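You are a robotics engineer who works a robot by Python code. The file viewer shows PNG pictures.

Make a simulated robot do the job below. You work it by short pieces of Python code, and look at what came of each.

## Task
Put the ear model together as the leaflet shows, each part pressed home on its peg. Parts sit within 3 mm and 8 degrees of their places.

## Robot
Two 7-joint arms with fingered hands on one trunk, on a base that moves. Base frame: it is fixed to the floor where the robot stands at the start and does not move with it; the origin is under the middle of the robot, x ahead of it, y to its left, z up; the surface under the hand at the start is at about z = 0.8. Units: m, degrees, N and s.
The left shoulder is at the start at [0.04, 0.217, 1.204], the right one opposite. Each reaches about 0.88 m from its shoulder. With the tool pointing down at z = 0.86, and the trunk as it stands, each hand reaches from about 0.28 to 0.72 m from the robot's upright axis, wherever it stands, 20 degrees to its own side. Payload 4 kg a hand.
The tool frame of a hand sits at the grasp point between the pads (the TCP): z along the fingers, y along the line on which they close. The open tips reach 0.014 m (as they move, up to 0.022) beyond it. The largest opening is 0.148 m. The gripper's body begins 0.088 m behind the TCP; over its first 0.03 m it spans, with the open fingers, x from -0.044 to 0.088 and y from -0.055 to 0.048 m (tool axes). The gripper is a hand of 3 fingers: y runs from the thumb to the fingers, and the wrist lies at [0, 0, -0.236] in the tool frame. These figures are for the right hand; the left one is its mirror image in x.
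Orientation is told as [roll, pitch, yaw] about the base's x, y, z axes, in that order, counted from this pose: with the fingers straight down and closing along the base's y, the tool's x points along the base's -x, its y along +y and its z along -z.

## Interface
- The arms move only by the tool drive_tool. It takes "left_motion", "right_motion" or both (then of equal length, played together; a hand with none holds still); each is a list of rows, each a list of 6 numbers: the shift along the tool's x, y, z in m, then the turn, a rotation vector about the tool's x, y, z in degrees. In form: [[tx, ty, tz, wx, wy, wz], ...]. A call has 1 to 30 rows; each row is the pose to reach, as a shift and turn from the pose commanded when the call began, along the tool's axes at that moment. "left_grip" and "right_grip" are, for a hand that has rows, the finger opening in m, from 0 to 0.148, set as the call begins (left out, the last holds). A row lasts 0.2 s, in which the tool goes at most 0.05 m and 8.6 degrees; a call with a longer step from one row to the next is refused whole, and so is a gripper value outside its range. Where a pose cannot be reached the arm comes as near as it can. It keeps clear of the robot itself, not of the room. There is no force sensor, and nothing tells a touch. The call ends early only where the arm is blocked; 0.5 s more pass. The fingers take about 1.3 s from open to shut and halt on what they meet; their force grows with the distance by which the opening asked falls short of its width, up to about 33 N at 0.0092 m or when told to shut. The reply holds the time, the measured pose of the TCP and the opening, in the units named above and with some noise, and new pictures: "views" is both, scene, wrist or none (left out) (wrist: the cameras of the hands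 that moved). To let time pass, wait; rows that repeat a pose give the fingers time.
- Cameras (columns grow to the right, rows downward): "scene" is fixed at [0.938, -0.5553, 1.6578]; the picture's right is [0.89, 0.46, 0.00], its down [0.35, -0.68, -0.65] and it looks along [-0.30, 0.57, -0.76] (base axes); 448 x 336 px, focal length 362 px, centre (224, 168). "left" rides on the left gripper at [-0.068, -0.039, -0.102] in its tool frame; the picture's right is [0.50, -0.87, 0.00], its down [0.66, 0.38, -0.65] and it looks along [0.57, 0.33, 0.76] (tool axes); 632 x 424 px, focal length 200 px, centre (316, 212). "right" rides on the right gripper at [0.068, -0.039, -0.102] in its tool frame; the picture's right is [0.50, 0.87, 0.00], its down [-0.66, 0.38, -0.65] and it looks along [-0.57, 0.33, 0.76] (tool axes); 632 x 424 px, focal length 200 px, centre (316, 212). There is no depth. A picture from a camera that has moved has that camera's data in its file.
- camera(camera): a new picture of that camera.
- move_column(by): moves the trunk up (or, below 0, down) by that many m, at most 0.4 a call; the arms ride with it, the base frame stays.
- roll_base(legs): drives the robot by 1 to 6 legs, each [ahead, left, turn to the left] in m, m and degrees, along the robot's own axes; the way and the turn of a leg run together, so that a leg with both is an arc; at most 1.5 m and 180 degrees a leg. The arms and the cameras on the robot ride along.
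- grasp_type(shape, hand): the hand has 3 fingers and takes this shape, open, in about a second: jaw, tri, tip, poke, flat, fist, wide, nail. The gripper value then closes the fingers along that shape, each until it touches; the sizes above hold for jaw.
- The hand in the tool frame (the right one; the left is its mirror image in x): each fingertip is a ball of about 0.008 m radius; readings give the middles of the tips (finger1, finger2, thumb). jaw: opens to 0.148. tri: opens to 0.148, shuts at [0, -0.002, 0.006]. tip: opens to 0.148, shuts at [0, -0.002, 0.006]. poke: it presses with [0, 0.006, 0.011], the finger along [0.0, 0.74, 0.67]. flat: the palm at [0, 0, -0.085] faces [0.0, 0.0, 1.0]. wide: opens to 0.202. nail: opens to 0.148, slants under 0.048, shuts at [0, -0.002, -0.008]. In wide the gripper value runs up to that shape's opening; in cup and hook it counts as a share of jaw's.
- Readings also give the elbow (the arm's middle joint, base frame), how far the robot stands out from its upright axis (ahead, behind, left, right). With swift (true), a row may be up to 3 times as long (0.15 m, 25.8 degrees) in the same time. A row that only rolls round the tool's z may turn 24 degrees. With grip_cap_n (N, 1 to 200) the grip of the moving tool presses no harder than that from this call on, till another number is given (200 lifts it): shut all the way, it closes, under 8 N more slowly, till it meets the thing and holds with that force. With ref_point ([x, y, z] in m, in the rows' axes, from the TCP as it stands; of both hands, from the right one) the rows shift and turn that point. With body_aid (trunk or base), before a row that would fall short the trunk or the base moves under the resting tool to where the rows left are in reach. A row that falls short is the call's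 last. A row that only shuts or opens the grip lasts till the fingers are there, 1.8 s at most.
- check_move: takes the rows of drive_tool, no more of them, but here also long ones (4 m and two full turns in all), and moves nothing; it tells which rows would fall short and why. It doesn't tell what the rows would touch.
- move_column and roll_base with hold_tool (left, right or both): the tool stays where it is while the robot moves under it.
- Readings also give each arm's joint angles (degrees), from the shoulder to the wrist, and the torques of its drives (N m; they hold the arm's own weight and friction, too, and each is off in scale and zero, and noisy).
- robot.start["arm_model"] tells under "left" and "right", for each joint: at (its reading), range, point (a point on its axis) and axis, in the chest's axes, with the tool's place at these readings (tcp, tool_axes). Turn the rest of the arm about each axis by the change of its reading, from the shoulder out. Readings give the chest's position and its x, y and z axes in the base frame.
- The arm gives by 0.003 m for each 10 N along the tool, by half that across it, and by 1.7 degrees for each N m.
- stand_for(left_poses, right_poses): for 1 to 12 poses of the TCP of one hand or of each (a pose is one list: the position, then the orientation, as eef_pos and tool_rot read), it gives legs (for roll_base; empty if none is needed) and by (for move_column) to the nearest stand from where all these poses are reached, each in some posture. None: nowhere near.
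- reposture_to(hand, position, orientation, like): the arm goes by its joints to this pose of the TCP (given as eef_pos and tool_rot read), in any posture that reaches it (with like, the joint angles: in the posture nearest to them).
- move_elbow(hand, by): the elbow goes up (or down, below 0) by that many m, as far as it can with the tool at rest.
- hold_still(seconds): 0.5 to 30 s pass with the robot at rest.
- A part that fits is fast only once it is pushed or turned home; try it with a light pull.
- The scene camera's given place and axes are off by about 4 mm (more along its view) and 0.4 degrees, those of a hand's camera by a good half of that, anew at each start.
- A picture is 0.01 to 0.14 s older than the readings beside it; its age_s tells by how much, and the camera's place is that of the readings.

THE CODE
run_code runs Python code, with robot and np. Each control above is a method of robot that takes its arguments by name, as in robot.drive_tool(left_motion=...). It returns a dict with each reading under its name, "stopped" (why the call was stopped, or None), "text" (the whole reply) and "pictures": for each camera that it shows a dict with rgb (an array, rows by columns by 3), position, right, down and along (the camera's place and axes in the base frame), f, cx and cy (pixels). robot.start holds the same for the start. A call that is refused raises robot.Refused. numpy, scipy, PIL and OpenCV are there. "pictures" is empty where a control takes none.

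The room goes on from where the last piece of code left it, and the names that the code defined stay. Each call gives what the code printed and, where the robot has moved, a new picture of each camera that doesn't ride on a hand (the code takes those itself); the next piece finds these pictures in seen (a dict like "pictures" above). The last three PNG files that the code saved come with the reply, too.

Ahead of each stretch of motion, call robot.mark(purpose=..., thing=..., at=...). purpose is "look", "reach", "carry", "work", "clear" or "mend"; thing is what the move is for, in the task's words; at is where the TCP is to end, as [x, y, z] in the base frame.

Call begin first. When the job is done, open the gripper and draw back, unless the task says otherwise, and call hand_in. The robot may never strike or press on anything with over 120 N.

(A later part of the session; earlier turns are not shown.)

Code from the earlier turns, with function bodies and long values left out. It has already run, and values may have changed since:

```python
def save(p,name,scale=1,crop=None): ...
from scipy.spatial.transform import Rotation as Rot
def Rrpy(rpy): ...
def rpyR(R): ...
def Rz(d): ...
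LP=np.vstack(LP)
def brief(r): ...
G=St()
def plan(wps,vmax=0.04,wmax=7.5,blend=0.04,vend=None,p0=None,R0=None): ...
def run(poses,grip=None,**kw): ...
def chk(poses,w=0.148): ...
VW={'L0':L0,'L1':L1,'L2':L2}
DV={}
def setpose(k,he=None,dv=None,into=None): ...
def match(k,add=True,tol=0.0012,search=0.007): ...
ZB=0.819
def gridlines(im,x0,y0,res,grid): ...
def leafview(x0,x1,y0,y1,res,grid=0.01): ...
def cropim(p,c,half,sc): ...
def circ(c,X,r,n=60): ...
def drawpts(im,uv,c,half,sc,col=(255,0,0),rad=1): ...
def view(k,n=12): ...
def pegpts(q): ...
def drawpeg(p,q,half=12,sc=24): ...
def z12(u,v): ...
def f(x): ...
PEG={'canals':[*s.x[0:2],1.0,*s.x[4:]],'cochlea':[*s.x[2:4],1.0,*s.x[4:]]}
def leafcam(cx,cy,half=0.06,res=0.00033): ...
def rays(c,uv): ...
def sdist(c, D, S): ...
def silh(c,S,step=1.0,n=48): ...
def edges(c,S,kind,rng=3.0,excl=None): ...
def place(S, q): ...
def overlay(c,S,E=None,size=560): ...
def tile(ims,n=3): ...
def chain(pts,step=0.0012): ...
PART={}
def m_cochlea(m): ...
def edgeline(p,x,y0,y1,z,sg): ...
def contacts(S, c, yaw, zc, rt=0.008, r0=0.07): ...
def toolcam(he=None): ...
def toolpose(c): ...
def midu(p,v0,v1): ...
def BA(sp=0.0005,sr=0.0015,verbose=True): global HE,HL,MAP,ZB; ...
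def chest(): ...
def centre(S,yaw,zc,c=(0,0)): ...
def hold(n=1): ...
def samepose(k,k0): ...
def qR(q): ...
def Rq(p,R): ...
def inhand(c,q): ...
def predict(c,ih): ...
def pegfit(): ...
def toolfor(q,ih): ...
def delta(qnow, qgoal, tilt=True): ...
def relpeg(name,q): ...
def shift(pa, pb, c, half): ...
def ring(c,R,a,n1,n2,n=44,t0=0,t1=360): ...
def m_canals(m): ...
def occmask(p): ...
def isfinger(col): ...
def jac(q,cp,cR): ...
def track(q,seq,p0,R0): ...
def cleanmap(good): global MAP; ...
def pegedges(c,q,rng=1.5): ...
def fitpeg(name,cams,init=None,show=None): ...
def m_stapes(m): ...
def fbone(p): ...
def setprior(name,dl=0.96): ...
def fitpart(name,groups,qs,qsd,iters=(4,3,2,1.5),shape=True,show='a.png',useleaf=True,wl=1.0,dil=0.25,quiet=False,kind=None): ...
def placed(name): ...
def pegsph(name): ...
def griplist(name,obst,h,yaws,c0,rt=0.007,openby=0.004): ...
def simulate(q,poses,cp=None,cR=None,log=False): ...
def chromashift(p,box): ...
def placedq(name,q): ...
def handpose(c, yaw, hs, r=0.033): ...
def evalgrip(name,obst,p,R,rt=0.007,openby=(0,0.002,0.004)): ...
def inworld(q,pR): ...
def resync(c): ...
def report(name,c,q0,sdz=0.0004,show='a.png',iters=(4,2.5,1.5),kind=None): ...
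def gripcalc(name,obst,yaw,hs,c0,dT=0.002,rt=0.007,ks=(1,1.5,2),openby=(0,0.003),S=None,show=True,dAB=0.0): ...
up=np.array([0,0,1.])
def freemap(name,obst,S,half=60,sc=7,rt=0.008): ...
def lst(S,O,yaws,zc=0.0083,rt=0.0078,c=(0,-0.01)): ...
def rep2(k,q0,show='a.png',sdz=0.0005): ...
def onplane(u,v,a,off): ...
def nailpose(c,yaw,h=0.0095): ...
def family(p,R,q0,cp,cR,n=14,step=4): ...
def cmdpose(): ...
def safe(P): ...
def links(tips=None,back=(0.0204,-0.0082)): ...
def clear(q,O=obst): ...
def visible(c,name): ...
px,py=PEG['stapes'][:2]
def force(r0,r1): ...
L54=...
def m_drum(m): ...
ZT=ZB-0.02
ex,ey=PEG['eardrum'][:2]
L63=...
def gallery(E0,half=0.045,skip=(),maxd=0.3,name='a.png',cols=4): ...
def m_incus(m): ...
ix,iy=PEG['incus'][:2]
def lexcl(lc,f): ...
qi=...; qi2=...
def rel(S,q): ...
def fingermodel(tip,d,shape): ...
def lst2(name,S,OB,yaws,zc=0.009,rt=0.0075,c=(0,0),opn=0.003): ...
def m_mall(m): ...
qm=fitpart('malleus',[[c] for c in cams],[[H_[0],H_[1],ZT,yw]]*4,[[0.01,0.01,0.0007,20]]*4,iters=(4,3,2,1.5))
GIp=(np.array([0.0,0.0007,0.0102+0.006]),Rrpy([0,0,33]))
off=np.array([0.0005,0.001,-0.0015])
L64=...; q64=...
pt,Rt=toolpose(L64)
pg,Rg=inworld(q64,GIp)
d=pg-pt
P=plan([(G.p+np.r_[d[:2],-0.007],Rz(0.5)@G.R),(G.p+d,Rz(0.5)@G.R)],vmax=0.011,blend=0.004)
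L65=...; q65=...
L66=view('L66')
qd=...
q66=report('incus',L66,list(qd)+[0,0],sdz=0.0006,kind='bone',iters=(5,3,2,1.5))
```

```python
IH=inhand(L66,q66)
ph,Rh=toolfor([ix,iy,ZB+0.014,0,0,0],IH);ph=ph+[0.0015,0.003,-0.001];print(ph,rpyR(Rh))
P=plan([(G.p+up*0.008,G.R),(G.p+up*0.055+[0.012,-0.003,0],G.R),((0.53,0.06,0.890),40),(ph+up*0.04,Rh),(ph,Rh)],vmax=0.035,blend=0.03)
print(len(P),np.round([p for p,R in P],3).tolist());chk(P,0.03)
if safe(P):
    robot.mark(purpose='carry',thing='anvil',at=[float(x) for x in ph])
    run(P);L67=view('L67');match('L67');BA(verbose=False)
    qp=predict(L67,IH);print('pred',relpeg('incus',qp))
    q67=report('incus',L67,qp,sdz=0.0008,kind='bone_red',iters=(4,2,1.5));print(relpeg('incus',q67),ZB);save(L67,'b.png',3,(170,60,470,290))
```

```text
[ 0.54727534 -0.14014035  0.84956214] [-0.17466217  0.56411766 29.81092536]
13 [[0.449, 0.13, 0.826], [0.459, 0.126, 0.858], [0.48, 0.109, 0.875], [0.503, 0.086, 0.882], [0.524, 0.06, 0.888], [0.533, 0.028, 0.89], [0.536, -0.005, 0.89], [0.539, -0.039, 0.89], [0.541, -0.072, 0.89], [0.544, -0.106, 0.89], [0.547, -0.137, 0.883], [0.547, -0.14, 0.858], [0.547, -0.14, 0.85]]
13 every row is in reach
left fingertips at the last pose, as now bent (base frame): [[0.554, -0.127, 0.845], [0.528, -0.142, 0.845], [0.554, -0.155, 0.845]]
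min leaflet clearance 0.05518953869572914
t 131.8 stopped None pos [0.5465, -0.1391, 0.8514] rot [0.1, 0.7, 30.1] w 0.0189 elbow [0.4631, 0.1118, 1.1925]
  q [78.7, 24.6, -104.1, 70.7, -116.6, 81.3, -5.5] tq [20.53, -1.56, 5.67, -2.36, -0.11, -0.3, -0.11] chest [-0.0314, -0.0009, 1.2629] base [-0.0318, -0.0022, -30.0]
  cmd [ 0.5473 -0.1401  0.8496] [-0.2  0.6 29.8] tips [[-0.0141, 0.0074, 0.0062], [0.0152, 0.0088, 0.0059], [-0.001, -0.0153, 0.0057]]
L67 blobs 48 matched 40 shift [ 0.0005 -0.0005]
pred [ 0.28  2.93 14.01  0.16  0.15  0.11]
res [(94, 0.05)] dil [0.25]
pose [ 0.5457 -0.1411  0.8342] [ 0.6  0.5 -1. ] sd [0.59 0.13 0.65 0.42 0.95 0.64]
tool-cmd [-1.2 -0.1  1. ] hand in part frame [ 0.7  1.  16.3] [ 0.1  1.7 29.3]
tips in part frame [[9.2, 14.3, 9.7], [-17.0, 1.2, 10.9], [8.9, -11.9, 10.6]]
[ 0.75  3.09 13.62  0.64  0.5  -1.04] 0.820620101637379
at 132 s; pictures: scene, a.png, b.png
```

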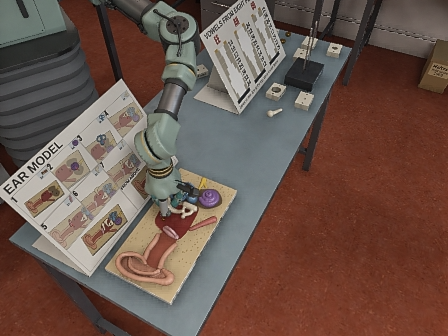

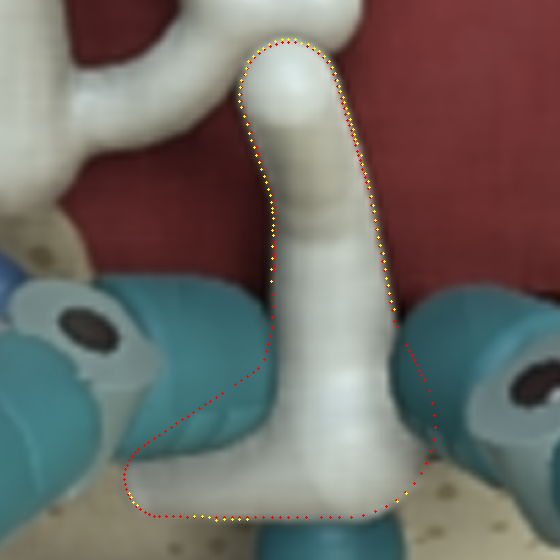

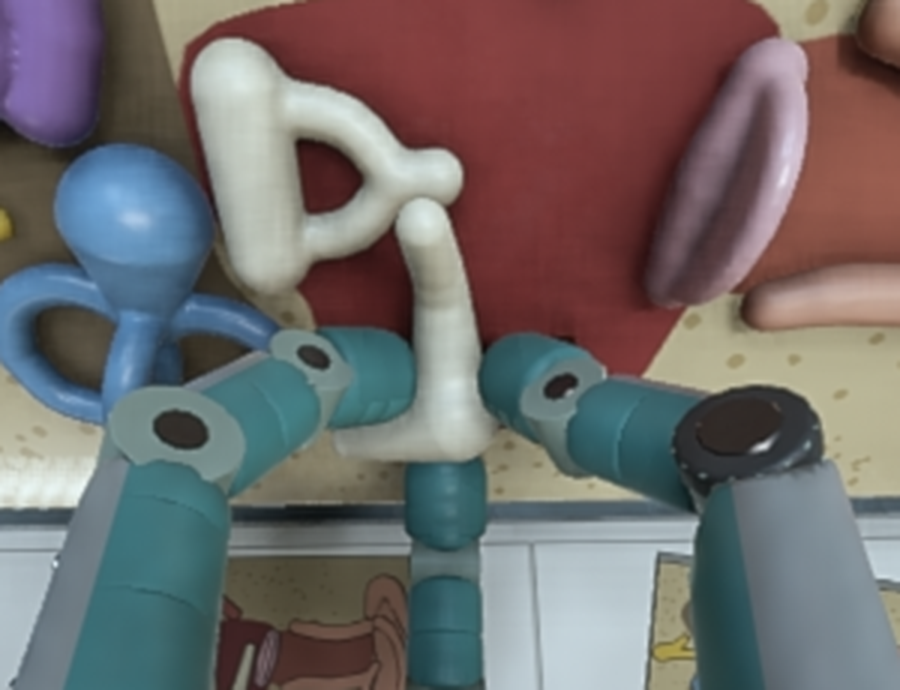

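```python
qq,=fitpart('eardrum',[[L63,L67]],[[ex,ey,ZB,0,0,0]],[[0.01,0.01,0.004,20,3,3]],iters=(3,2,1.5),shape=False,kind='pink_red',show='a.png');print(relpeg('eardrum',qq))
qq,=fitpart('stapes',[[L54,L67]],[[px,py,ZB,0,0,0]],[[0.01,0.01,0.004,20,3,3]],iters=(3,2,1.5),shape=False,kind='bone_red',show=None);print(relpeg('stapes',qq))
old={n:list(PEG[n]) for n in ('incus','malleus')}
for n in old:
    fitpeg(n,[VW[k] for k in ('L8','L13','L46','L48','L50','L63')]);print(n,np.round((np.array(PEG[n][:2])-old[n][:2])*1000,2))
save(tile([drawpeg(VW[k],PEG[n],13,10) for n in old for k in ('L8','L13','L46','L50','L63')],5),'b.png')
```

```text
res [(117, 0.06), (102, 0.06)] dil [-0.06 -0.1 ]
pose [ 0.5884 -0.1949  0.8209] [ 0.  -0.1  1. ] sd [0.07 0.06 0.14 0.18 0.29 0.47]
[ 0.28 -0.05  0.26  0.03 -0.07  0.96]
res [(179, 0.07), (210, 0.08)] dil [-0.07 -0.11]
pose [ 0.5902 -0.1018  0.8195] [-0.7 -1.8  1.3] sd [0.09 0.06 0.2  0.19 0.61 0.46]
[-0.04  0.28 -1.1  -0.74 -1.82  1.32]
incus [ 0.5451  -0.14414] 0.2
incus [0.14 0.09]
malleus [ 0.54772 -0.16949] 0.18
malleus [0.26 0.14]
at 132 s; pictures: a.png, b.png
```

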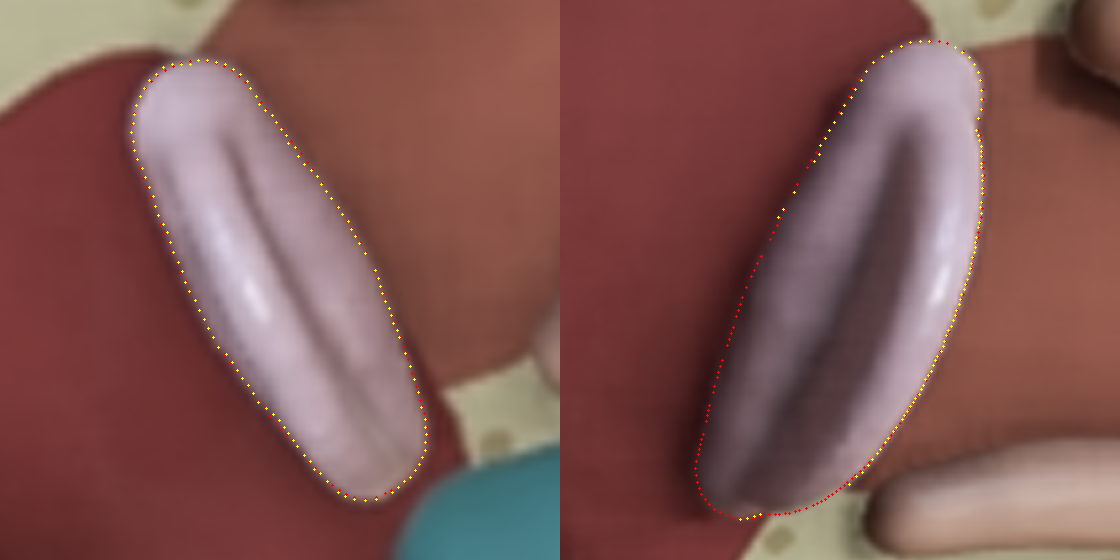

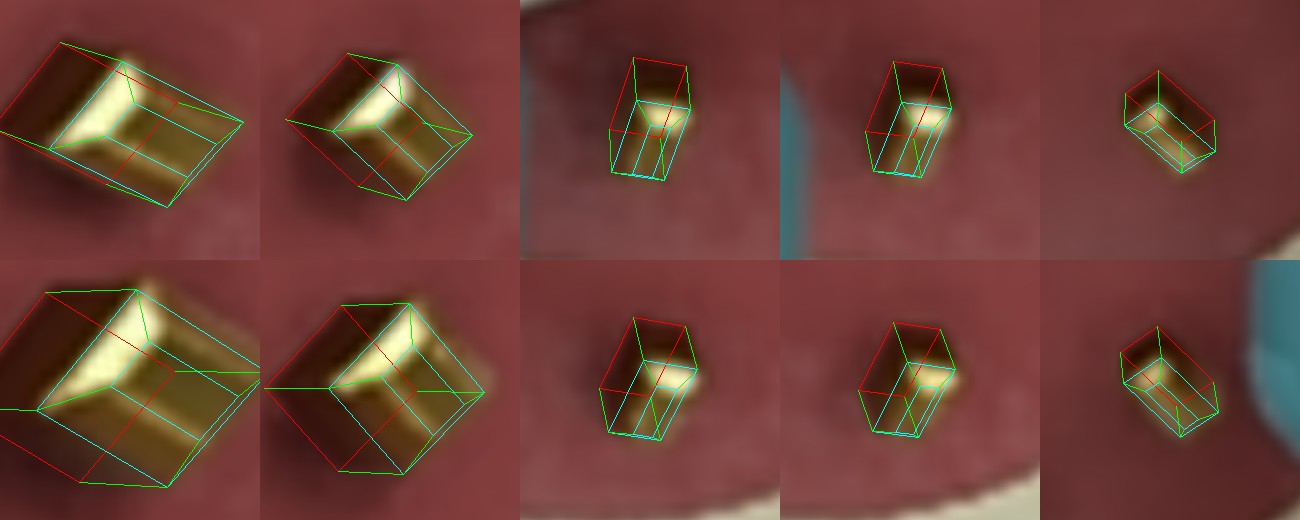

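```python
for n in old: PEG[n]=old[n]
qn=(np.array(q67)+np.array(qp))/2;IH=inhand(L67,qn)
pc,Rc=delta(qn,[ix,iy,ZB+0.0078,0,0,0])
P=plan([(pc+up*0.003,Rc),(pc,Rc)],vmax=0.004,blend=0.002)
if safe(P):
    run(P);r0=G.r;L68=view('L68');match('L68');BA(verbose=False)
    qp=predict(L68,IH);print('pred',relpeg('incus',qp))
    q68=report('incus',L68,qp,sdz=0.0006,kind='bone_red',iters=(3,2,1.5));print(relpeg('incus',q68),ZB)
```

```text
t 133.0 stopped None pos [0.5468, -0.143, 0.8447] rot [0.0, 0.9, 29.6] w 0.0189 elbow [0.46, 0.1056, 1.1863]
  q [77.9, 23.7, -103.9, 68.8, -116.0, 80.7, -6.7] tq [21.01, -1.49, 5.62, -2.76, 0.16, -0.25, -0.17] chest [-0.0314, -0.001, 1.2629] base [-0.0318, -0.0022, -30.0]
  cmd [ 0.5469 -0.1431  0.8435] [-0.2  1.1 29.4] tips [[-0.0141, 0.0074, 0.0062], [0.0152, 0.0088, 0.0059], [-0.001, -0.0153, 0.0057]]
L68 blobs 44 matched 34 shift [-0.0025  0.002 ]
pred [ 0.54 -0.96  8.05  0.01  0.08 -0.09]
res [(91, 0.06)] dil [0.19]
pose [ 0.5462 -0.145   0.8278] [ 0.2  0.2 -1.3] sd [0.51 0.11 0.53 0.38 0.91 0.6 ]
tool-cmd [-0.7 -1.1  0.7] hand in part frame [ 0.4  0.9 16.4] [ 0.5  2.3 29.4]
tips in part frame [[8.8, 14.2, 9.7], [-17.4, 1.1, 11.2], [8.6, -12.0, 10.5]]
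[ 1.23 -0.8   7.8   0.17  0.23 -1.34] 0.8200372807029155
at 133 s; pictures: scene, a.png
```

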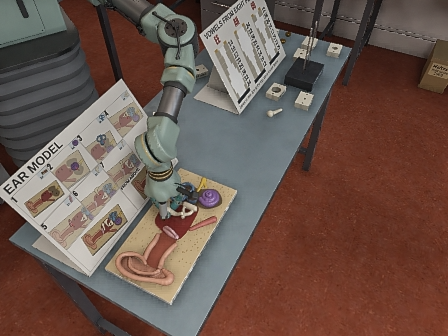

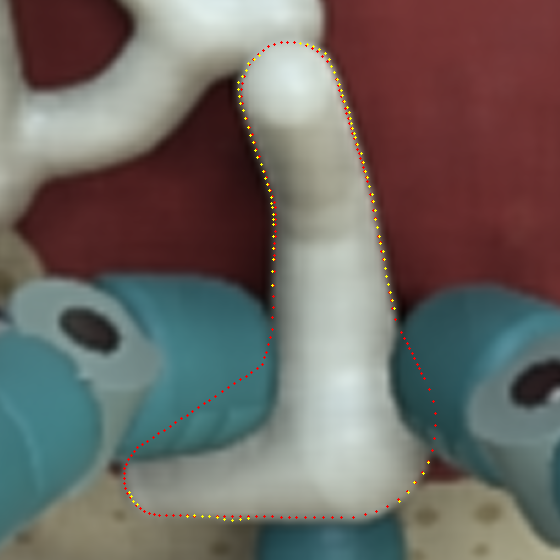

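```python
def xcheck(c):
    c['occ']=occmask(c);o=[]
    for n,k,z in (('stapes','bone_red',-0.0011),('eardrum','pink_red',0.0003)):
        q,=fitpart(n,[[c]],[[*PEG[n][:2],ZB+z,0]],[[0.01,0.01,0.0001,20]],iters=(3,2,1.5),shape=False,kind=k,show=None,quiet=True);o.append(relpeg(n,q))
    return o
for k in ('L54','L63','L67','L68'):
    try: print(k,xcheck(VW[k]),np.round(DV[k]*1000,1))
    except Exception as e: print(k,'-',type(e))
```

```text
L54 [array([ 0.06,  0.46, -1.08, -1.29]), array([-0.85, -0.63,  0.3 , -0.31])] [ 0.2 -0.7  0.2  0.3 -1.3 -0.9]
L63 [array([ 0.39,  1.16, -1.1 , -3.01]), array([ 0.44, -0.01,  0.32, -0.18])] [-0.6  0.5 -1.   0.1  1.4 -1. ]
L67 [array([ 0.1 ,  0.47, -1.03, -1.27]), array([0.47, 0.04, 0.31, 0.5 ])] [ 0.4 -0.8 -0.3 -1.1  0.4  1.3]
L68 [array([ 0.12,  0.47, -1.01, -1.42]), array([0.46, 0.12, 0.31, 0.27])] [-1.6 -0.1  1.6 -1.2 -0.4  0.7]
at 133 s; pictures: none, as the robot has not moved
```

```python
p0=G.p+[-0.0009,0.0010,0];Rc=Rot.from_rotvec([0,0.5,0],degrees=True).as_matrix()@G.R
P=[(p0-up*d,Rc) for d in (0.0005,0.003,0.0055,0.008)]
robot.mark(purpose='work',thing='anvil',at=[ix,iy,ZB+0.016])
run(P);L69=view('L69');match('L69');BA(verbose=False)
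qp=predict(L69,IH);print('pred',relpeg('incus',qp),'force',force(r0,G.r))
q69=report('incus',L69,qp,sdz=0.001,kind='bone_red',iters=(3,2,1.5));print(relpeg('incus',q69),ZB)
```

```text
t 134.1 stopped None pos [0.5441, -0.1435, 0.8417] rot [-0.1, 1.5, 29.7] w 0.0196 elbow [0.4613, 0.103, 1.1832]
  q [77.5, 23.8, -103.6, 68.6, -115.7, 80.4, -6.9] tq [16.84, -0.73, 3.99, -2.93, -0.26, -0.65, -0.18] chest [-0.0315, -0.001, 1.263] base [-0.0317, -0.0022, -30.0]
  cmd [ 0.546  -0.1421  0.8355] [ 0.   1.6 29.4] tips [[-0.0141, 0.0074, 0.0062], [0.0161, 0.0092, 0.0053], [-0.001, -0.0153, 0.0057]]
L69 blobs 42 matched 38 shift [-0. -0.]
pred [-0.72 -1.1   5.75  0.13 -0.22  0.32] force 7.5
res [(98, 0.07)] dil [0.31]
pose [ 0.5437 -0.1448  0.8251] [ 0.8 -0.4 -1.8] sd [0.62 0.08 0.63 0.3  0.86 0.61]
tool-cmd [-0.9 -2.1  6.3] hand in part frame [ 1.9  0.5 16.6] [ 1.2  2.8 28.9]
tips in part frame [[10.3, 13.7, 9.9], [-16.9, 0.7, 12.3], [9.8, -12.5, 10.6]]
[-1.23 -0.61  5.17  0.8  -0.45 -1.76] 0.8199732269103648
at 134 s; pictures: scene, a.png
```

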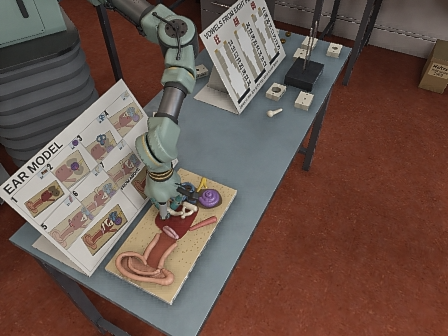

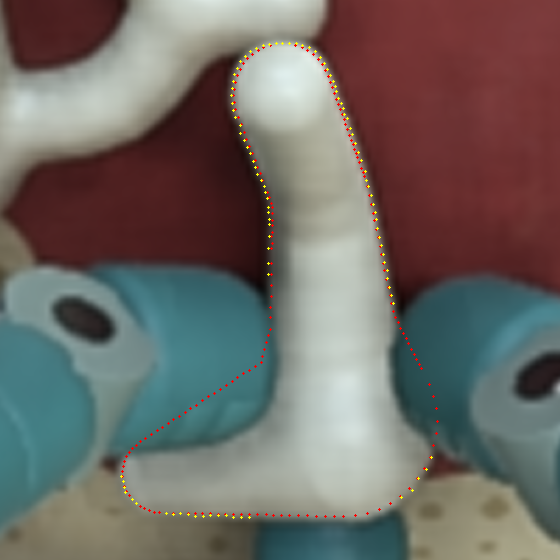

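```python
import copy
def fitfix(name,c,q0,kind,dv,sd=(0.01,0.01,0.003,20,2,2)):
    # fit with the outline dilation held at dv pixels
    Pt=PART[name];fn=Pt['fn'];px_=((np.array(q0[:3])-c['position'])@c['along'])/c['f']
    def f2(m):
        S=fn(m);S[:,3]+=dv*px_;return S
    Pt['fn']=f2
    try: q,=fitpart(name,[[c]],[q0],[list(sd)[:len(q0)]],iters=(3,2,1.5),shape=False,show=None,dil=0.005,kind=kind,quiet=True)
    finally: Pt['fn']=fn
    return q
for k,q in (('L67',q67),('L68',q68),('L69',q69)):
    for dv in (0.15,0.25):
        qq=fitfix('incus',VW[k],q,'bone_red',dv);p,R=toolpose(VW[k]);print(k,dv,relpeg('incus',qq),np.round(qR(qq).T@(p-qq[:3])*1000,1))
for z in (0.0055,0.0064,0.007):
    qq=fitfix('incus',L69,[*q69[:2],ZB+z,*q69[3:]],'bone_red',0.2,(0.01,0.01,0.00005,20,2,2));print(z,relpeg('incus',qq))
a=cropim(L68,(318,200),60,6).astype(float);b=cropim(L69,(318,200),60,6).astype(float)
save(np.hstack([a,b,np.clip(128+2*(b-a),0,255)]).astype(np.uint8),'a.png')
```

```text
L67 0.15 [ 1.35  3.16 14.14  0.71  0.85 -1.56] [ 0.4  1.1 16.4]
L67 0.25 [ 0.68  3.1  13.33  0.8   0.79 -0.96] [ 0.9  1.1 17.2]
L68 0.15 [ 1.28 -0.82  7.7   0.34  0.61 -1.41] [ 0.4  1.1 16.5]
L68 0.25 [ 0.56 -0.9   6.72  0.49  0.61 -0.8 ] [ 1.   1.2 17.5]
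L69 0.15 [-0.21 -0.61  6.04  1.12  0.54 -2.72] [ 1.1  0.8 15.8]
L69 0.25 [-0.88 -0.62  5.42  0.96  0.   -2.14] [ 1.6  0.6 16.4]
0.0055 [-0.74 -0.62  5.5   1.02  0.19 -2.25]
0.0064 [-0.17 -0.57  6.39  0.8  -0.17 -2.75]
0.007 [ 0.09 -0.44  6.99  0.39 -0.67 -2.92]
at 134 s; pictures: none, as the robot has not moved
```

```python
save(np.hstack([a,b]).astype(np.uint8),'e.png');save(np.clip(128+2*(b-a),0,255).astype(np.uint8),'f.png')
```

```text
at 134 s; pictures: e.png, f.png
```

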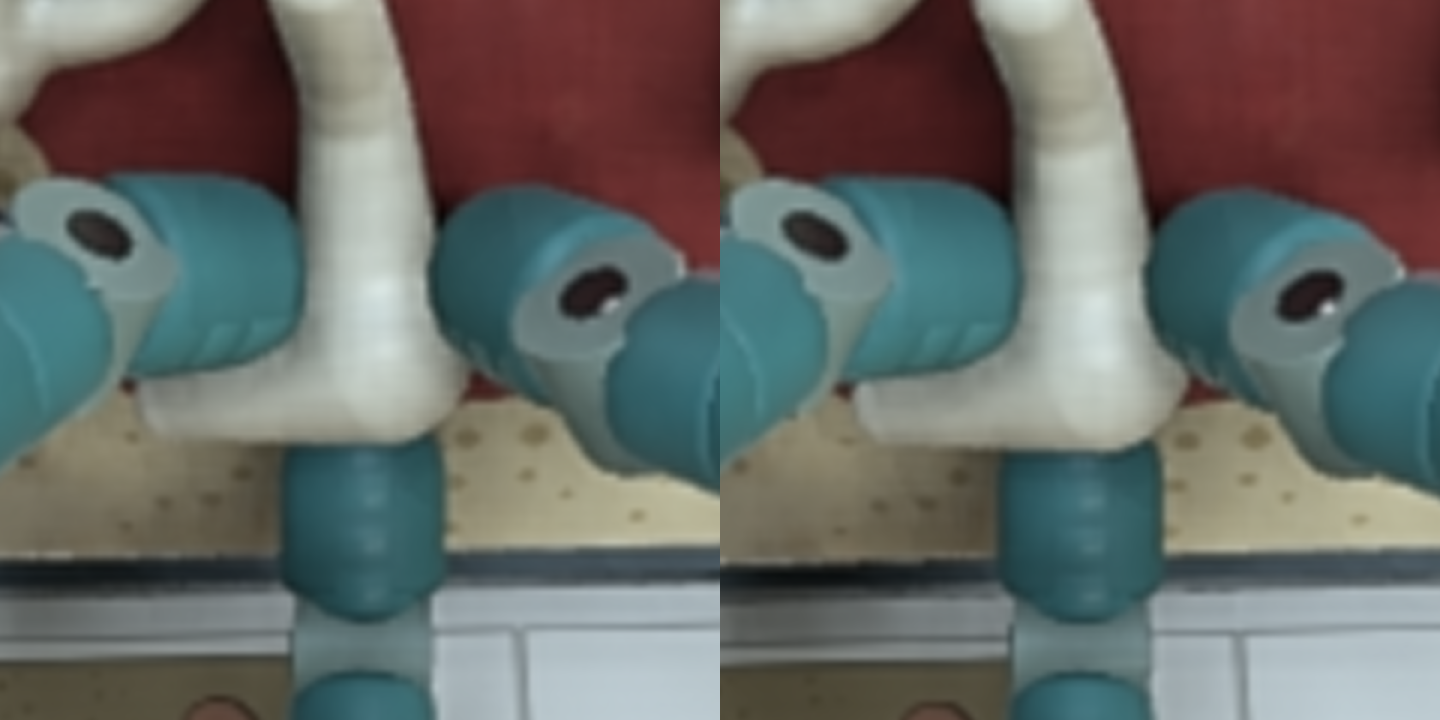

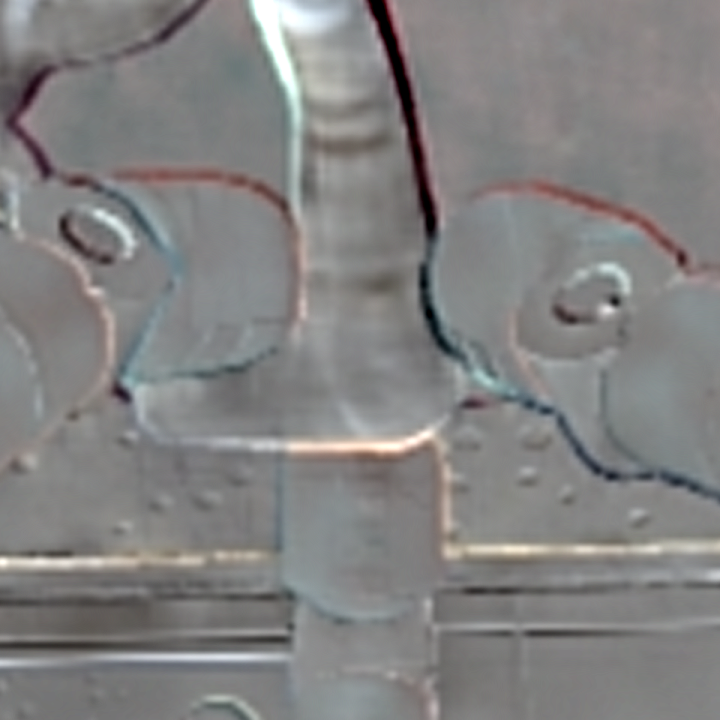

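```python
robot.mark(purpose='mend',thing='anvil',at=[ix,iy,ZB+0.021])
p1=G.p+[0.0002,0.0005,0.0045]
run([(p1,G.R)]*2);L70=view('L70');match('L70');BA(verbose=False)
qp=predict(L70,IH);print('pred',relpeg('incus',qp),'force',force(r0,G.r),np.round((toolpose(L70)[0]-G.p)*1000,1))
for dv in (0.15,0.25):
    qq=fitfix('incus',L70,qp,'bone_red',dv);p,R=toolpose(L70);print(dv,relpeg('incus',qq),np.round(qR(qq).T@(p-qq[:3])*1000,1))
```

```text
t 134.7 stopped None pos [0.5443, -0.1434, 0.8418] rot [0.0, 1.5, 29.6] w 0.0189 elbow [0.4595, 0.1033, 1.1824]
  q [77.6, 23.9, -103.7, 68.8, -115.7, 80.5, -6.9] tq [20.13, 0.26, 4.63, -2.61, -0.22, -0.2, -0.12] chest [-0.0315, -0.001, 1.2629] base [-0.0317, -0.0022, -30.0]
  cmd [ 0.5462 -0.1416  0.84  ] [ 0.   1.6 29.4] tips [[-0.0141, 0.0074, 0.0062], [0.0151, 0.0091, 0.006], [-0.001, -0.0153, 0.0057]]
L70 blobs 42 matched 35 shift [-0.0005 -0.0015]
pred [-0.66 -0.52  6.75  0.07 -0.19  0.34] force 2.1 [-1.  -2.1  2.4]
0.15 [-0.34 -0.32  6.27  0.69  0.68 -1.26] [ 0.9  1.1 16.6]
0.25 [-0.99 -0.33  5.58  0.57  0.28 -0.71] [ 1.4  1.  17.3]
at 135 s; pictures: scene
```

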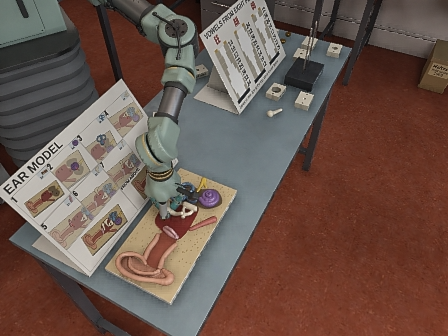

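```python
p1=G.p+[0.0016,0.0003,-0.0003]
run([(p1,G.R)]*2);L71=view('L71');match('L71');BA(verbose=False)
qp=predict(L71,IH);print('pred',relpeg('incus',qp),'force',force(r0,G.r),np.round((toolpose(L71)[0]-G.p)*1000,1))
for dv in (0.15,0.25):
    qq=fitfix('incus',L71,qp,'bone_red',dv);p,R=toolpose(L71);print(dv,relpeg('incus',qq),np.round(qR(qq).T@(p-qq[:3])*1000,1))
```

```text
t 135.1 stopped None pos [0.5466, -0.1435, 0.8405] rot [0.0, 1.5, 29.6] w 0.0187 elbow [0.4601, 0.1071, 1.1808]
  q [77.5, 23.9, -103.7, 68.3, -115.6, 80.4, -7.3] tq [20.94, -1.25, 5.49, -2.47, -0.03, -0.02, -0.18] chest [-0.0314, -0.0011, 1.2629] base [-0.0318, -0.0022, -30.0]
  cmd [ 0.5478 -0.1413  0.8397] [ 0.   1.6 29.4] tips [[-0.0141, 0.0074, 0.0062], [0.0151, 0.0091, 0.006], [-0.0003, -0.0169, 0.0059]]
L71 blobs 44 matched 37 shift [-0.      0.0015]
pred [ 0.62  0.07  5.48  0.06 -0.14  0.35] force 0.2 [-1.4 -1.8  1.5]
0.15 [ 1.18  0.32  4.97 -0.27  0.15 -1.01] [ 0.6  0.9 16.6]
0.25 [ 0.54  0.28  4.24 -0.31 -0.12 -0.48] [ 1.1  0.9 17.3]
at 135 s; pictures: scene
```

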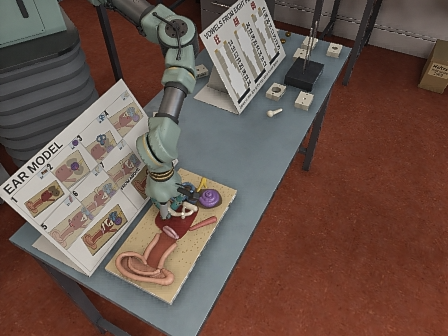

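```python
robot.mark(purpose='work',thing='anvil',at=[ix,iy,ZB+0.016])
p1=G.p+[0.0001,0.0001,0]
run([(p1-up*0.002,G.R),(p1-up*0.004,G.R)]);L72=view('L72');match('L72');BA(verbose=False)
qp=predict(L72,IH);print('pred',relpeg('incus',qp),'force',force(r0,G.r),np.round((toolpose(L72)[0]-G.p)*1000,1))
for dv in (0.15,0.25):
    qq=fitfix('incus',L72,qp,'bone_red',dv);p,R=toolpose(L72);print(dv,relpeg('incus',qq),np.round(qR(qq).T@(p-qq[:3])*1000,1))
```

```text
t 135.9 stopped None pos [0.5464, -0.143, 0.8365] rot [-0.1, 1.6, 29.7] w 0.0187 elbow [0.4592, 0.108, 1.1796]
  q [77.0, 23.7, -103.6, 67.7, -115.5, 80.1, -7.6] tq [20.09, -0.17, 5.09, -3.51, -0.33, -0.06, -0.21] chest [-0.0314, -0.001, 1.2629] base [-0.0318, -0.0022, -30.0]
  cmd [ 0.5479 -0.1412  0.8357] [ 0.   1.6 29.4] tips [[-0.0141, 0.0074, 0.0062], [0.0151, 0.0091, 0.006], [-0.0003, -0.0169, 0.0059]]
L72 blobs 44 matched 39 shift [-0.0005 -0.001 ]
pred [ 0.95  0.32  1.34  0.03 -0.18  0.42] force 1.9 [-1.1 -1.6  1.2]
0.15 [ 1.21  0.46  0.67  0.12  0.65 -1.17] [ 0.9  1.2 16.8]
0.25 [ 0.57  0.48  0.03 -0.06  0.27 -0.62] [ 1.4  1.  17.4]
at 136 s; pictures: scene
```

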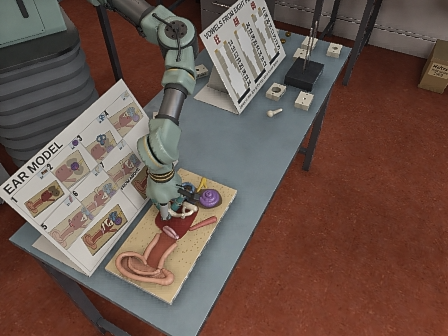

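```python
p1=G.p.copy()
run([(p1+[0,0.0001*d*1000,-d],G.R) for d in (0.0025,0.005,0.0075,0.0085)]);L73=view('L73');match('L73');BA(verbose=False)
qp=predict(L73,IH);print('pred',relpeg('incus',qp),'force',force(r0,G.r),np.round((toolpose(L73)[0]-G.p)*1000,1))
for dv in (0.15,0.25):
    qq=fitfix('incus',L73,[*qp[:2],ZB,*qp[3:]],'bone_red',dv);p,R=toolpose(L73);print(dv,relpeg('incus',qq),np.round(qR(qq).T@(p-qq[:3])*1000,1))
print(np.round((p+np.array(G.r['left_fingertips'])@R.T-[ix,iy,ZB])*1000,1));save(L73,'b.png',3,(170,60,470,290))
```

```text
t 137.0 stopped None pos [0.5468, -0.1429, 0.8341] rot [-0.2, 1.6, 29.7] w 0.0191 elbow [0.4605, 0.1047, 1.1775]
  q [76.8, 23.6, -103.5, 67.5, -115.6, 79.7, -7.6] tq [14.29, -0.63, 1.9, -2.82, -0.67, -0.68, -0.11] chest [-0.0316, -0.0012, 1.263] base [-0.0317, -0.0023, -30.0]
  cmd [ 0.5479 -0.1403  0.8272] [ 0.   1.6 29.4] tips [[-0.0143, 0.008, 0.0046], [0.0168, 0.0082, 0.0056], [0.0002, -0.0165, 0.0043]]
L73 blobs 46 matched 40 shift [ 0.001  -0.0005]
pred [ 1.23  0.03 -0.69  0.05 -0.3   0.36] force 12.9 [-0.9 -2.7  7.8]
0.15 [ 1.25  0.5  -0.2   0.09  1.   -2.19] [ 1.4  0.9 15.6]
0.25 [ 0.61  0.51 -0.83 -0.05  0.64 -1.67] [ 1.9  0.9 16.2]
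[[ 10.4  15.1  10.4]
 [-16.7  -0.1  10.3]
 [ 10.  -13.3  11.2]]
at 137 s; pictures: scene, b.png
```

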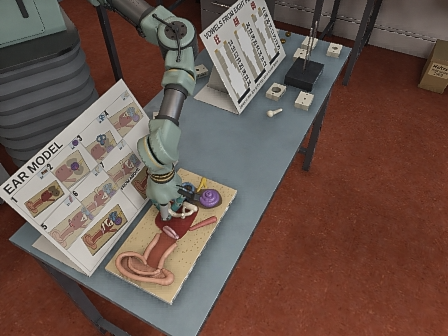

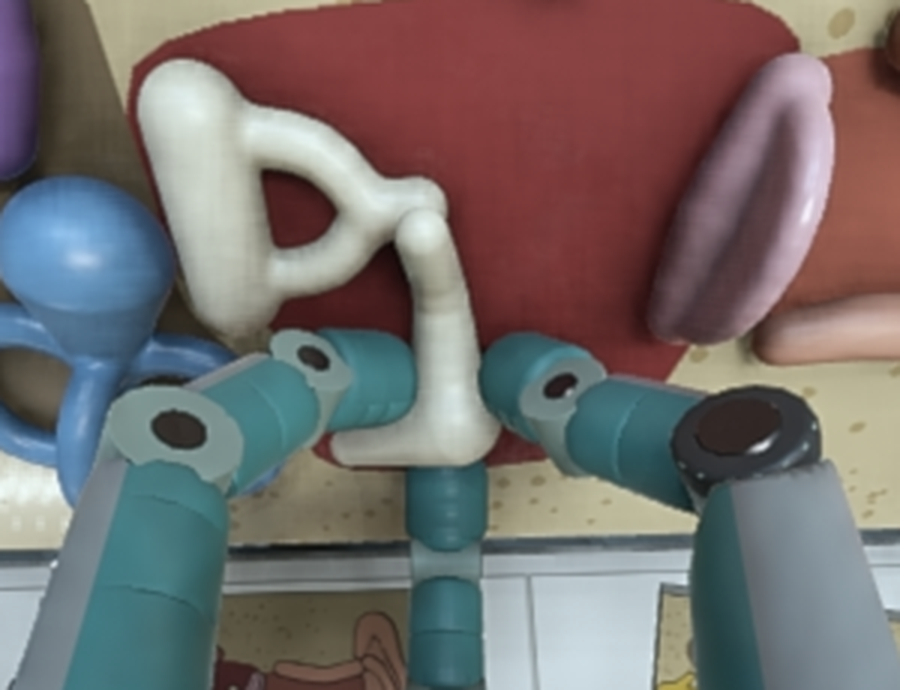

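```python
p1=np.array([0.5479,-0.1413,0.8388])
run([((G.p+p1)/2,G.R),(p1-up*0.002,G.R),(p1,G.R)]);L74=view('L74');match('L74');BA(verbose=False)
qp=predict(L74,IH);print('pred',relpeg('incus',qp),'force',force(r0,G.r),np.round((toolpose(L74)[0]-G.p)*1000,1))
for dv in (0.15,0.25):
    qq=fitfix('incus',L74,[*qp[:2],ZB,*qp[3:]],'bone_red',dv);p,R=toolpose(L74);print(dv,relpeg('incus',qq),np.round(qR(qq).T@(p-qq[:3])*1000,1))
```

```text
t 137.8 stopped None pos [0.5469, -0.1434, 0.8371] rot [0.0, 1.6, 29.7] w 0.0187 elbow [0.4582, 0.103, 1.1812]
  q [77.1, 23.7, -103.7, 67.8, -115.5, 80.1, -7.6] tq [23.33, 1.04, 5.92, -2.49, -0.18, 0.1, -0.09] chest [-0.0312, -0.0018, 1.2621] base [-0.0319, -0.0022, -30.0]
  cmd [ 0.5479 -0.1413  0.8388] [ 0.   1.6 29.4] tips [[-0.0143, 0.0069, 0.0055], [0.0156, 0.0073, 0.0064], [0.0004, -0.0165, 0.0053]]
L74 blobs 45 matched 42 shift [-0. -0.]
pred [ 0.56  0.2   0.68 -0.03 -0.09  0.41] force -3.7 [-1.5 -1.6 -2.3]
0.15 [ 0.98  0.23 -0.14  0.1   0.55 -1.67] [ 0.9  1.2 16.9]
0.25 [ 0.44  0.25 -0.75 -0.03  0.4  -1.43] [ 1.4  1.2 17.5]
at 138 s; pictures: scene
```

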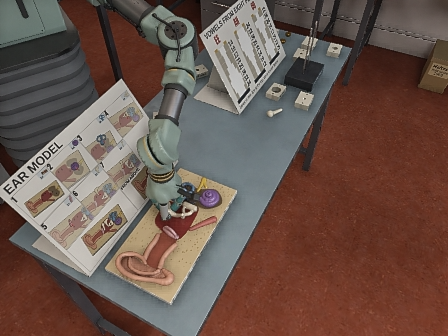

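```python
qma=[0.6284,0.374,0.7998,69.8]
GMp=(np.array([-0.0001,-0.0005,0.0102+0.006]),Rrpy([0,0,4]))
pg,Rg=inworld(qma,GMp);print(pg,rpyR(Rg))
p1=G.p-up*0.002
P=[(p1,G.R)]*2+plan([(p1+up*0.052,G.R),((0.60,0.10,0.895),52),(pg+up*0.06,Rg),(pg+up*0.024,Rg)],p0=p1,vmax=0.045,blend=0.035)
simulate(G.r['left_joint angles'],P+[(pg,Rg)],log=True);chk(P+[(pg,Rg)],0.036)
k=LP[:,1]>0.2;print(LP[k][np.argsort(LP[k][:,2])[[0,1,2,-3,-2,-1]]])
```

```text
[0.62883472 0.3737335  0.816     ] [ 0.   0.  73.8]
[ 0.548 -0.141  0.837] [  77.   23. -104.   66. -115.   80.   -9.] [0.46 0.1  1.18] 0.093 0.0
[ 0.548 -0.141  0.837] [  77.   23. -104.   66. -115.   80.   -9.] [0.46 0.1  1.18] 0.093 0.0
[ 0.548 -0.141  0.852] [  78.   24. -104.   68. -115.   81.   -9.] [0.46 0.11 1.19] 0.099 0.0
[ 0.552 -0.125  0.888] [  82.   28. -104.   74. -115.   84.   -7.] [0.47 0.13 1.21] 0.119 0.0
[ 0.561 -0.081  0.89 ] [  83.   34. -104.   79. -115.   84.   -4.] [0.47 0.17 1.22] 0.129 0.0
[ 0.57  -0.037  0.891] [  83.   40. -104.   82. -116.   84.   -2.] [0.47 0.21 1.22] 0.139 0.0
[0.58  0.006 0.893] [  83.   46. -104.   85. -116.   83.   -1.] [0.46 0.24 1.22] 0.149 0.0
[0.589 0.05  0.894] [  83.   51. -105.   86. -116.   83.   -1.] [0.46 0.27 1.23] 0.153 0.0
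[0.598 0.093 0.894] [  83.   56. -105.   86. -116.   82.   -2.] [0.44 0.31 1.23] 0.146 0.0
[0.604 0.138 0.892] [  83.   61. -105.   86. -115.   81.   -3.] [0.43 0.33 1.23] 0.141 0.0
[0.609 0.182 0.889] [  82.   65. -105.   84. -114.   80.   -5.] [0.42 0.36 1.23] 0.135 0.0
[0.613 0.226 0.886] [  81.   69. -105.   82. -112.   79.   -7.] [0.41 0.38 1.23] 0.13 0.0
[0.618 0.27  0.883] [  80.   72. -104.   78. -110.   78.  -11.] [0.39 0.39 1.23] 0.125 0.0
[0.623 0.315 0.88 ] [  78.   74. -104.   73. -107.   77.  -15.] [0.38 0.4  1.23] 0.118 0.0
[0.627 0.359 0.877] [  77.   76. -104.   66. -103.   76.  -20.] [0.38 0.41 1.23] 0.118 0.0
[0.629 0.374 0.851] [  72.   74. -104.   60.  -98.   71.  -22.] [0.38 0.4  1.22] 0.106 0.0
[0.629 0.374 0.84 ] [  70.   73. -104.   59.  -96.   70.  -22.] [0.39 0.4  1.21] 0.1 0.0
[0.629 0.374 0.816] [  67.   70. -103.   55.  -93.   67.  -23.] [0.39 0.39 1.2 ] 0.088 0.0
18 every row is in reach
left fingertips at the last pose, as now bent (base frame): [[0.625, 0.389, 0.812], [0.616, 0.361, 0.811], [0.644, 0.369, 0.811]]
min leaflet clearance 0.0577963065593854
[[0.53051282 0.34730769 0.8       ]
 [0.53       0.325      0.8       ]
 [0.53025641 0.33615385 0.8       ]
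 [0.40730769 0.68102564 1.09      ]
 [0.40192308 0.52307692 1.09      ]
 [0.39807692 0.41025641 1.09      ]]
at 138 s; pictures: scene
```

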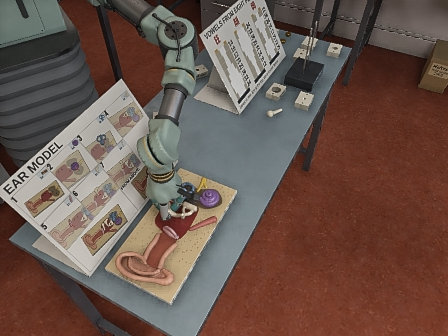

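```python
Pa=[(p1,G.R),(p1+up*0.001,G.R),(p1+up*0.004,G.R)]+plan([(p1+up*0.052,G.R),((0.60,0.10,0.895),52),(pg+up*0.06,Rg),(pg+up*0.0245,Rg)],p0=p1+up*0.004,vmax=0.045,blend=0.03)
if safe(Pa):
    robot.mark(purpose='clear',thing='anvil',at=[float(x) for x in p1+up*0.05])
    robot.mark(purpose='reach',thing='hammer',at=[float(x) for x in pg])
    run(Pa,0.028);L75=view('L75')
    q75=report('malleus',L75,qma,kind='bone',iters=(7,5,3,2,1.5));save(L75,'b.png',2)
```

```text
t 141.9 stopped None pos [0.6272, 0.3745, 0.8418] rot [0.2, 0.2, 73.9] w 0.0263 elbow [0.3832, 0.4045, 1.2148]
  q [68.0, 73.3, -101.0, 59.6, -97.2, 69.8, -21.9] tq [10.95, 4.37, 4.95, -3.65, -0.08, -0.3, -0.1] chest [-0.0316, -0.0023, 1.2703] base [-0.0318, -0.0022, -30.0]
  cmd [0.6288 0.3737 0.8405] [ 0.   0.  73.8] tips [[-0.0193, 0.01, 0.0053], [0.0193, 0.0111, 0.0064], [0.0001, -0.0218, 0.0061]]
res [(118, 0.07)] dil [0.09]
pose [0.6271 0.3754 0.7993] [69.8] sd [0.14 0.12 0.31 0.14]
tool-cmd [-2.1  1.3  0.4] hand in part frame [-0.4  0.1 41.6] [0.2 0.2 4.1]
tips in part frame [[18.1, 11.5, 36.3], [-20.5, 9.8, 35.3], [1.0, -21.6, 35.5]]
at 142 s; pictures: scene, a.png, b.png
```

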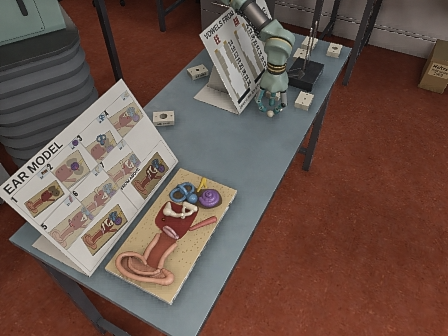

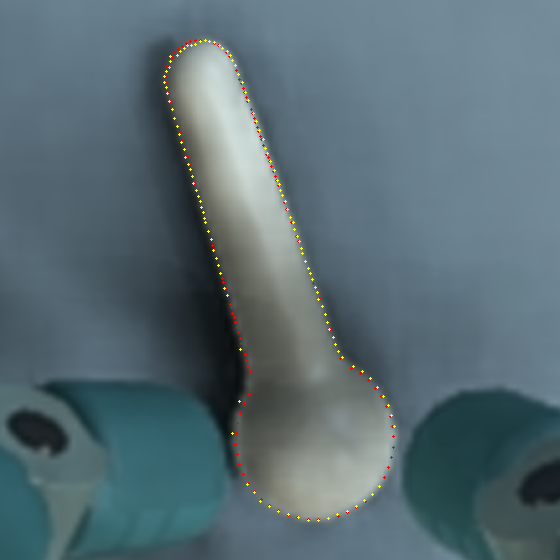

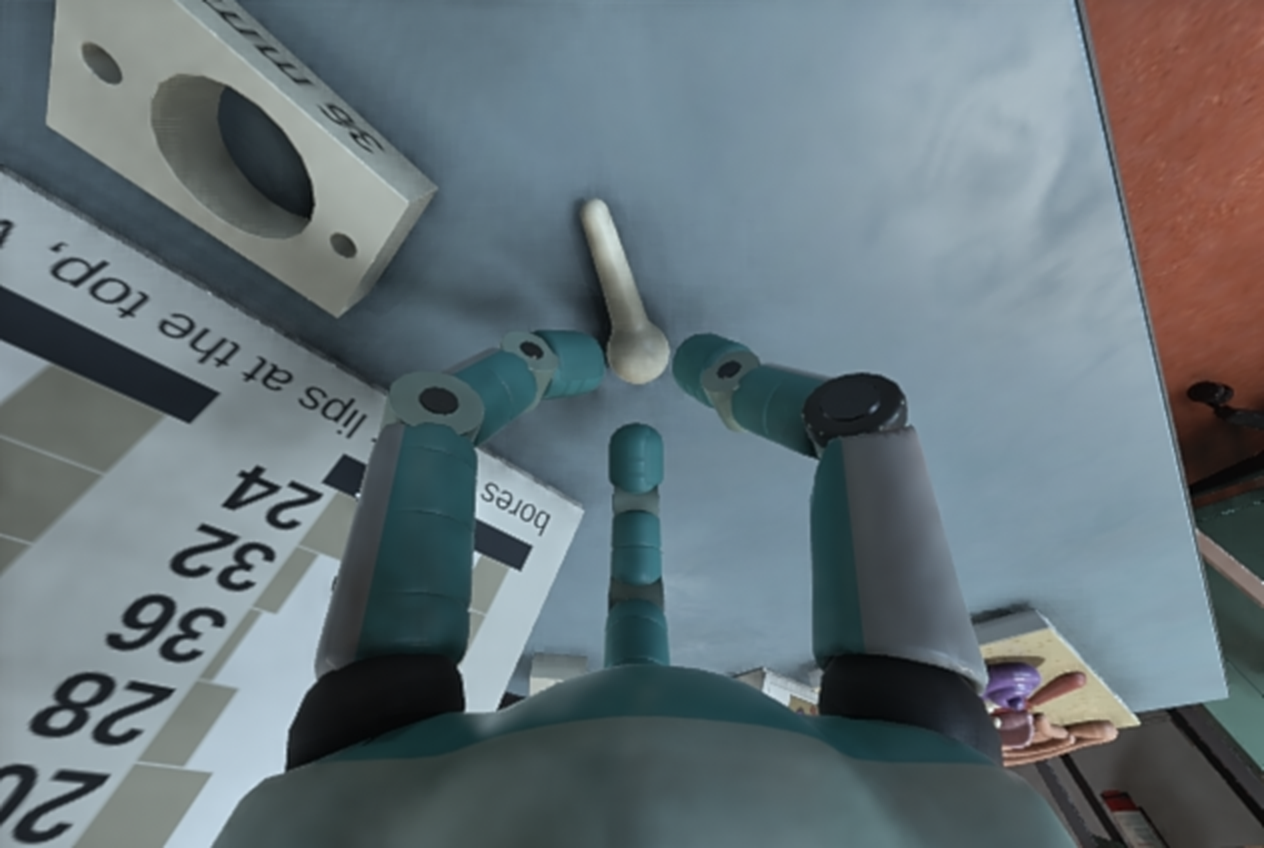

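```python
pt,Rt=toolpose(L75);pg,Rg=inworld(q75,GMp);d=pg-pt;print(np.round(d*1000,1))
P=plan([(G.p+np.r_[d[:2],-0.006],G.R),(G.p+d,G.R)],vmax=0.009,blend=0.004)
if safe(P):
    run(P,0.033);L76=view('L76')
    qa,qb,qc,qd=fitpart('malleus',[[VW['L15']],[VW['L14']],[L75],[(L76.update(occ=occmask(L76)),L76)[1]]],[qm[0],qm[1],q75,q75],[[0.01,0.01,0.0006,20]]*4,iters=(3,2,1.5),show='c.png')
    Sma=m_mall(PART['malleus']['m']);q76=report('malleus',L76,qd,kind='bone',show=None)
```

```text
[  0.7   0.1 -25.4]
t 143.3 stopped None pos [0.6286, 0.3744, 0.8154] rot [0.2, 0.1, 73.9] w 0.0316 elbow [0.388, 0.3924, 1.1982]
  q [64.0, 70.6, -100.3, 55.3, -93.9, 66.6, -23.3] tq [11.13, 5.87, 4.72, -4.25, 0.08, -0.22, -0.16] chest [-0.0316, -0.0022, 1.2703] base [-0.0318, -0.0022, -30.0]
  cmd [0.6295 0.3738 0.8151] [ 0.   0.  73.8] tips [[-0.0205, 0.0117, 0.0058], [0.0213, 0.0117, 0.0058], [-0.0005, -0.0251, 0.0057]]
m [0.1, -0.3, 7.6, 12.0, -1.4, 5.2, 6.9, 49.0, -8.4, 3.8, 4.5] dl 0.74 z range [-0.0045  0.0196]
res [(122, 0.12), (123, 0.1), (105, 0.1), (114, 0.05), (110, 0.05)] dil [-0.66 -0.39  0.06  0.04]
pose [0.6283 0.3726 0.8005] [68.9] sd [0.93 1.02 0.53 0.69]
pose [0.6285 0.3742 0.8002] [69.1] sd [0.75 0.91 0.56 0.59]
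pose [0.6269 0.3752 0.7993] [69.7] sd [0.26 0.24 0.47 0.22]
pose [0.6274 0.3735 0.7993] [69.8] sd [0.26 0.24 0.45 0.21]
res [(107, 0.05)] dil [0.04]
pose [0.6274 0.3735 0.7992] [69.8] sd [0.12 0.1  0.26 0.1 ]
tool-cmd [-1.3 -0.7  0.9] hand in part frame [-0.  -1.  16.7] [0.2 0.1 4.2]
tips in part frame [[19.6, 12.2, 10.9], [-22.1, 9.2, 11.0], [2.3, -25.9, 10.9]]
at 143 s; pictures: scene, c.png
```

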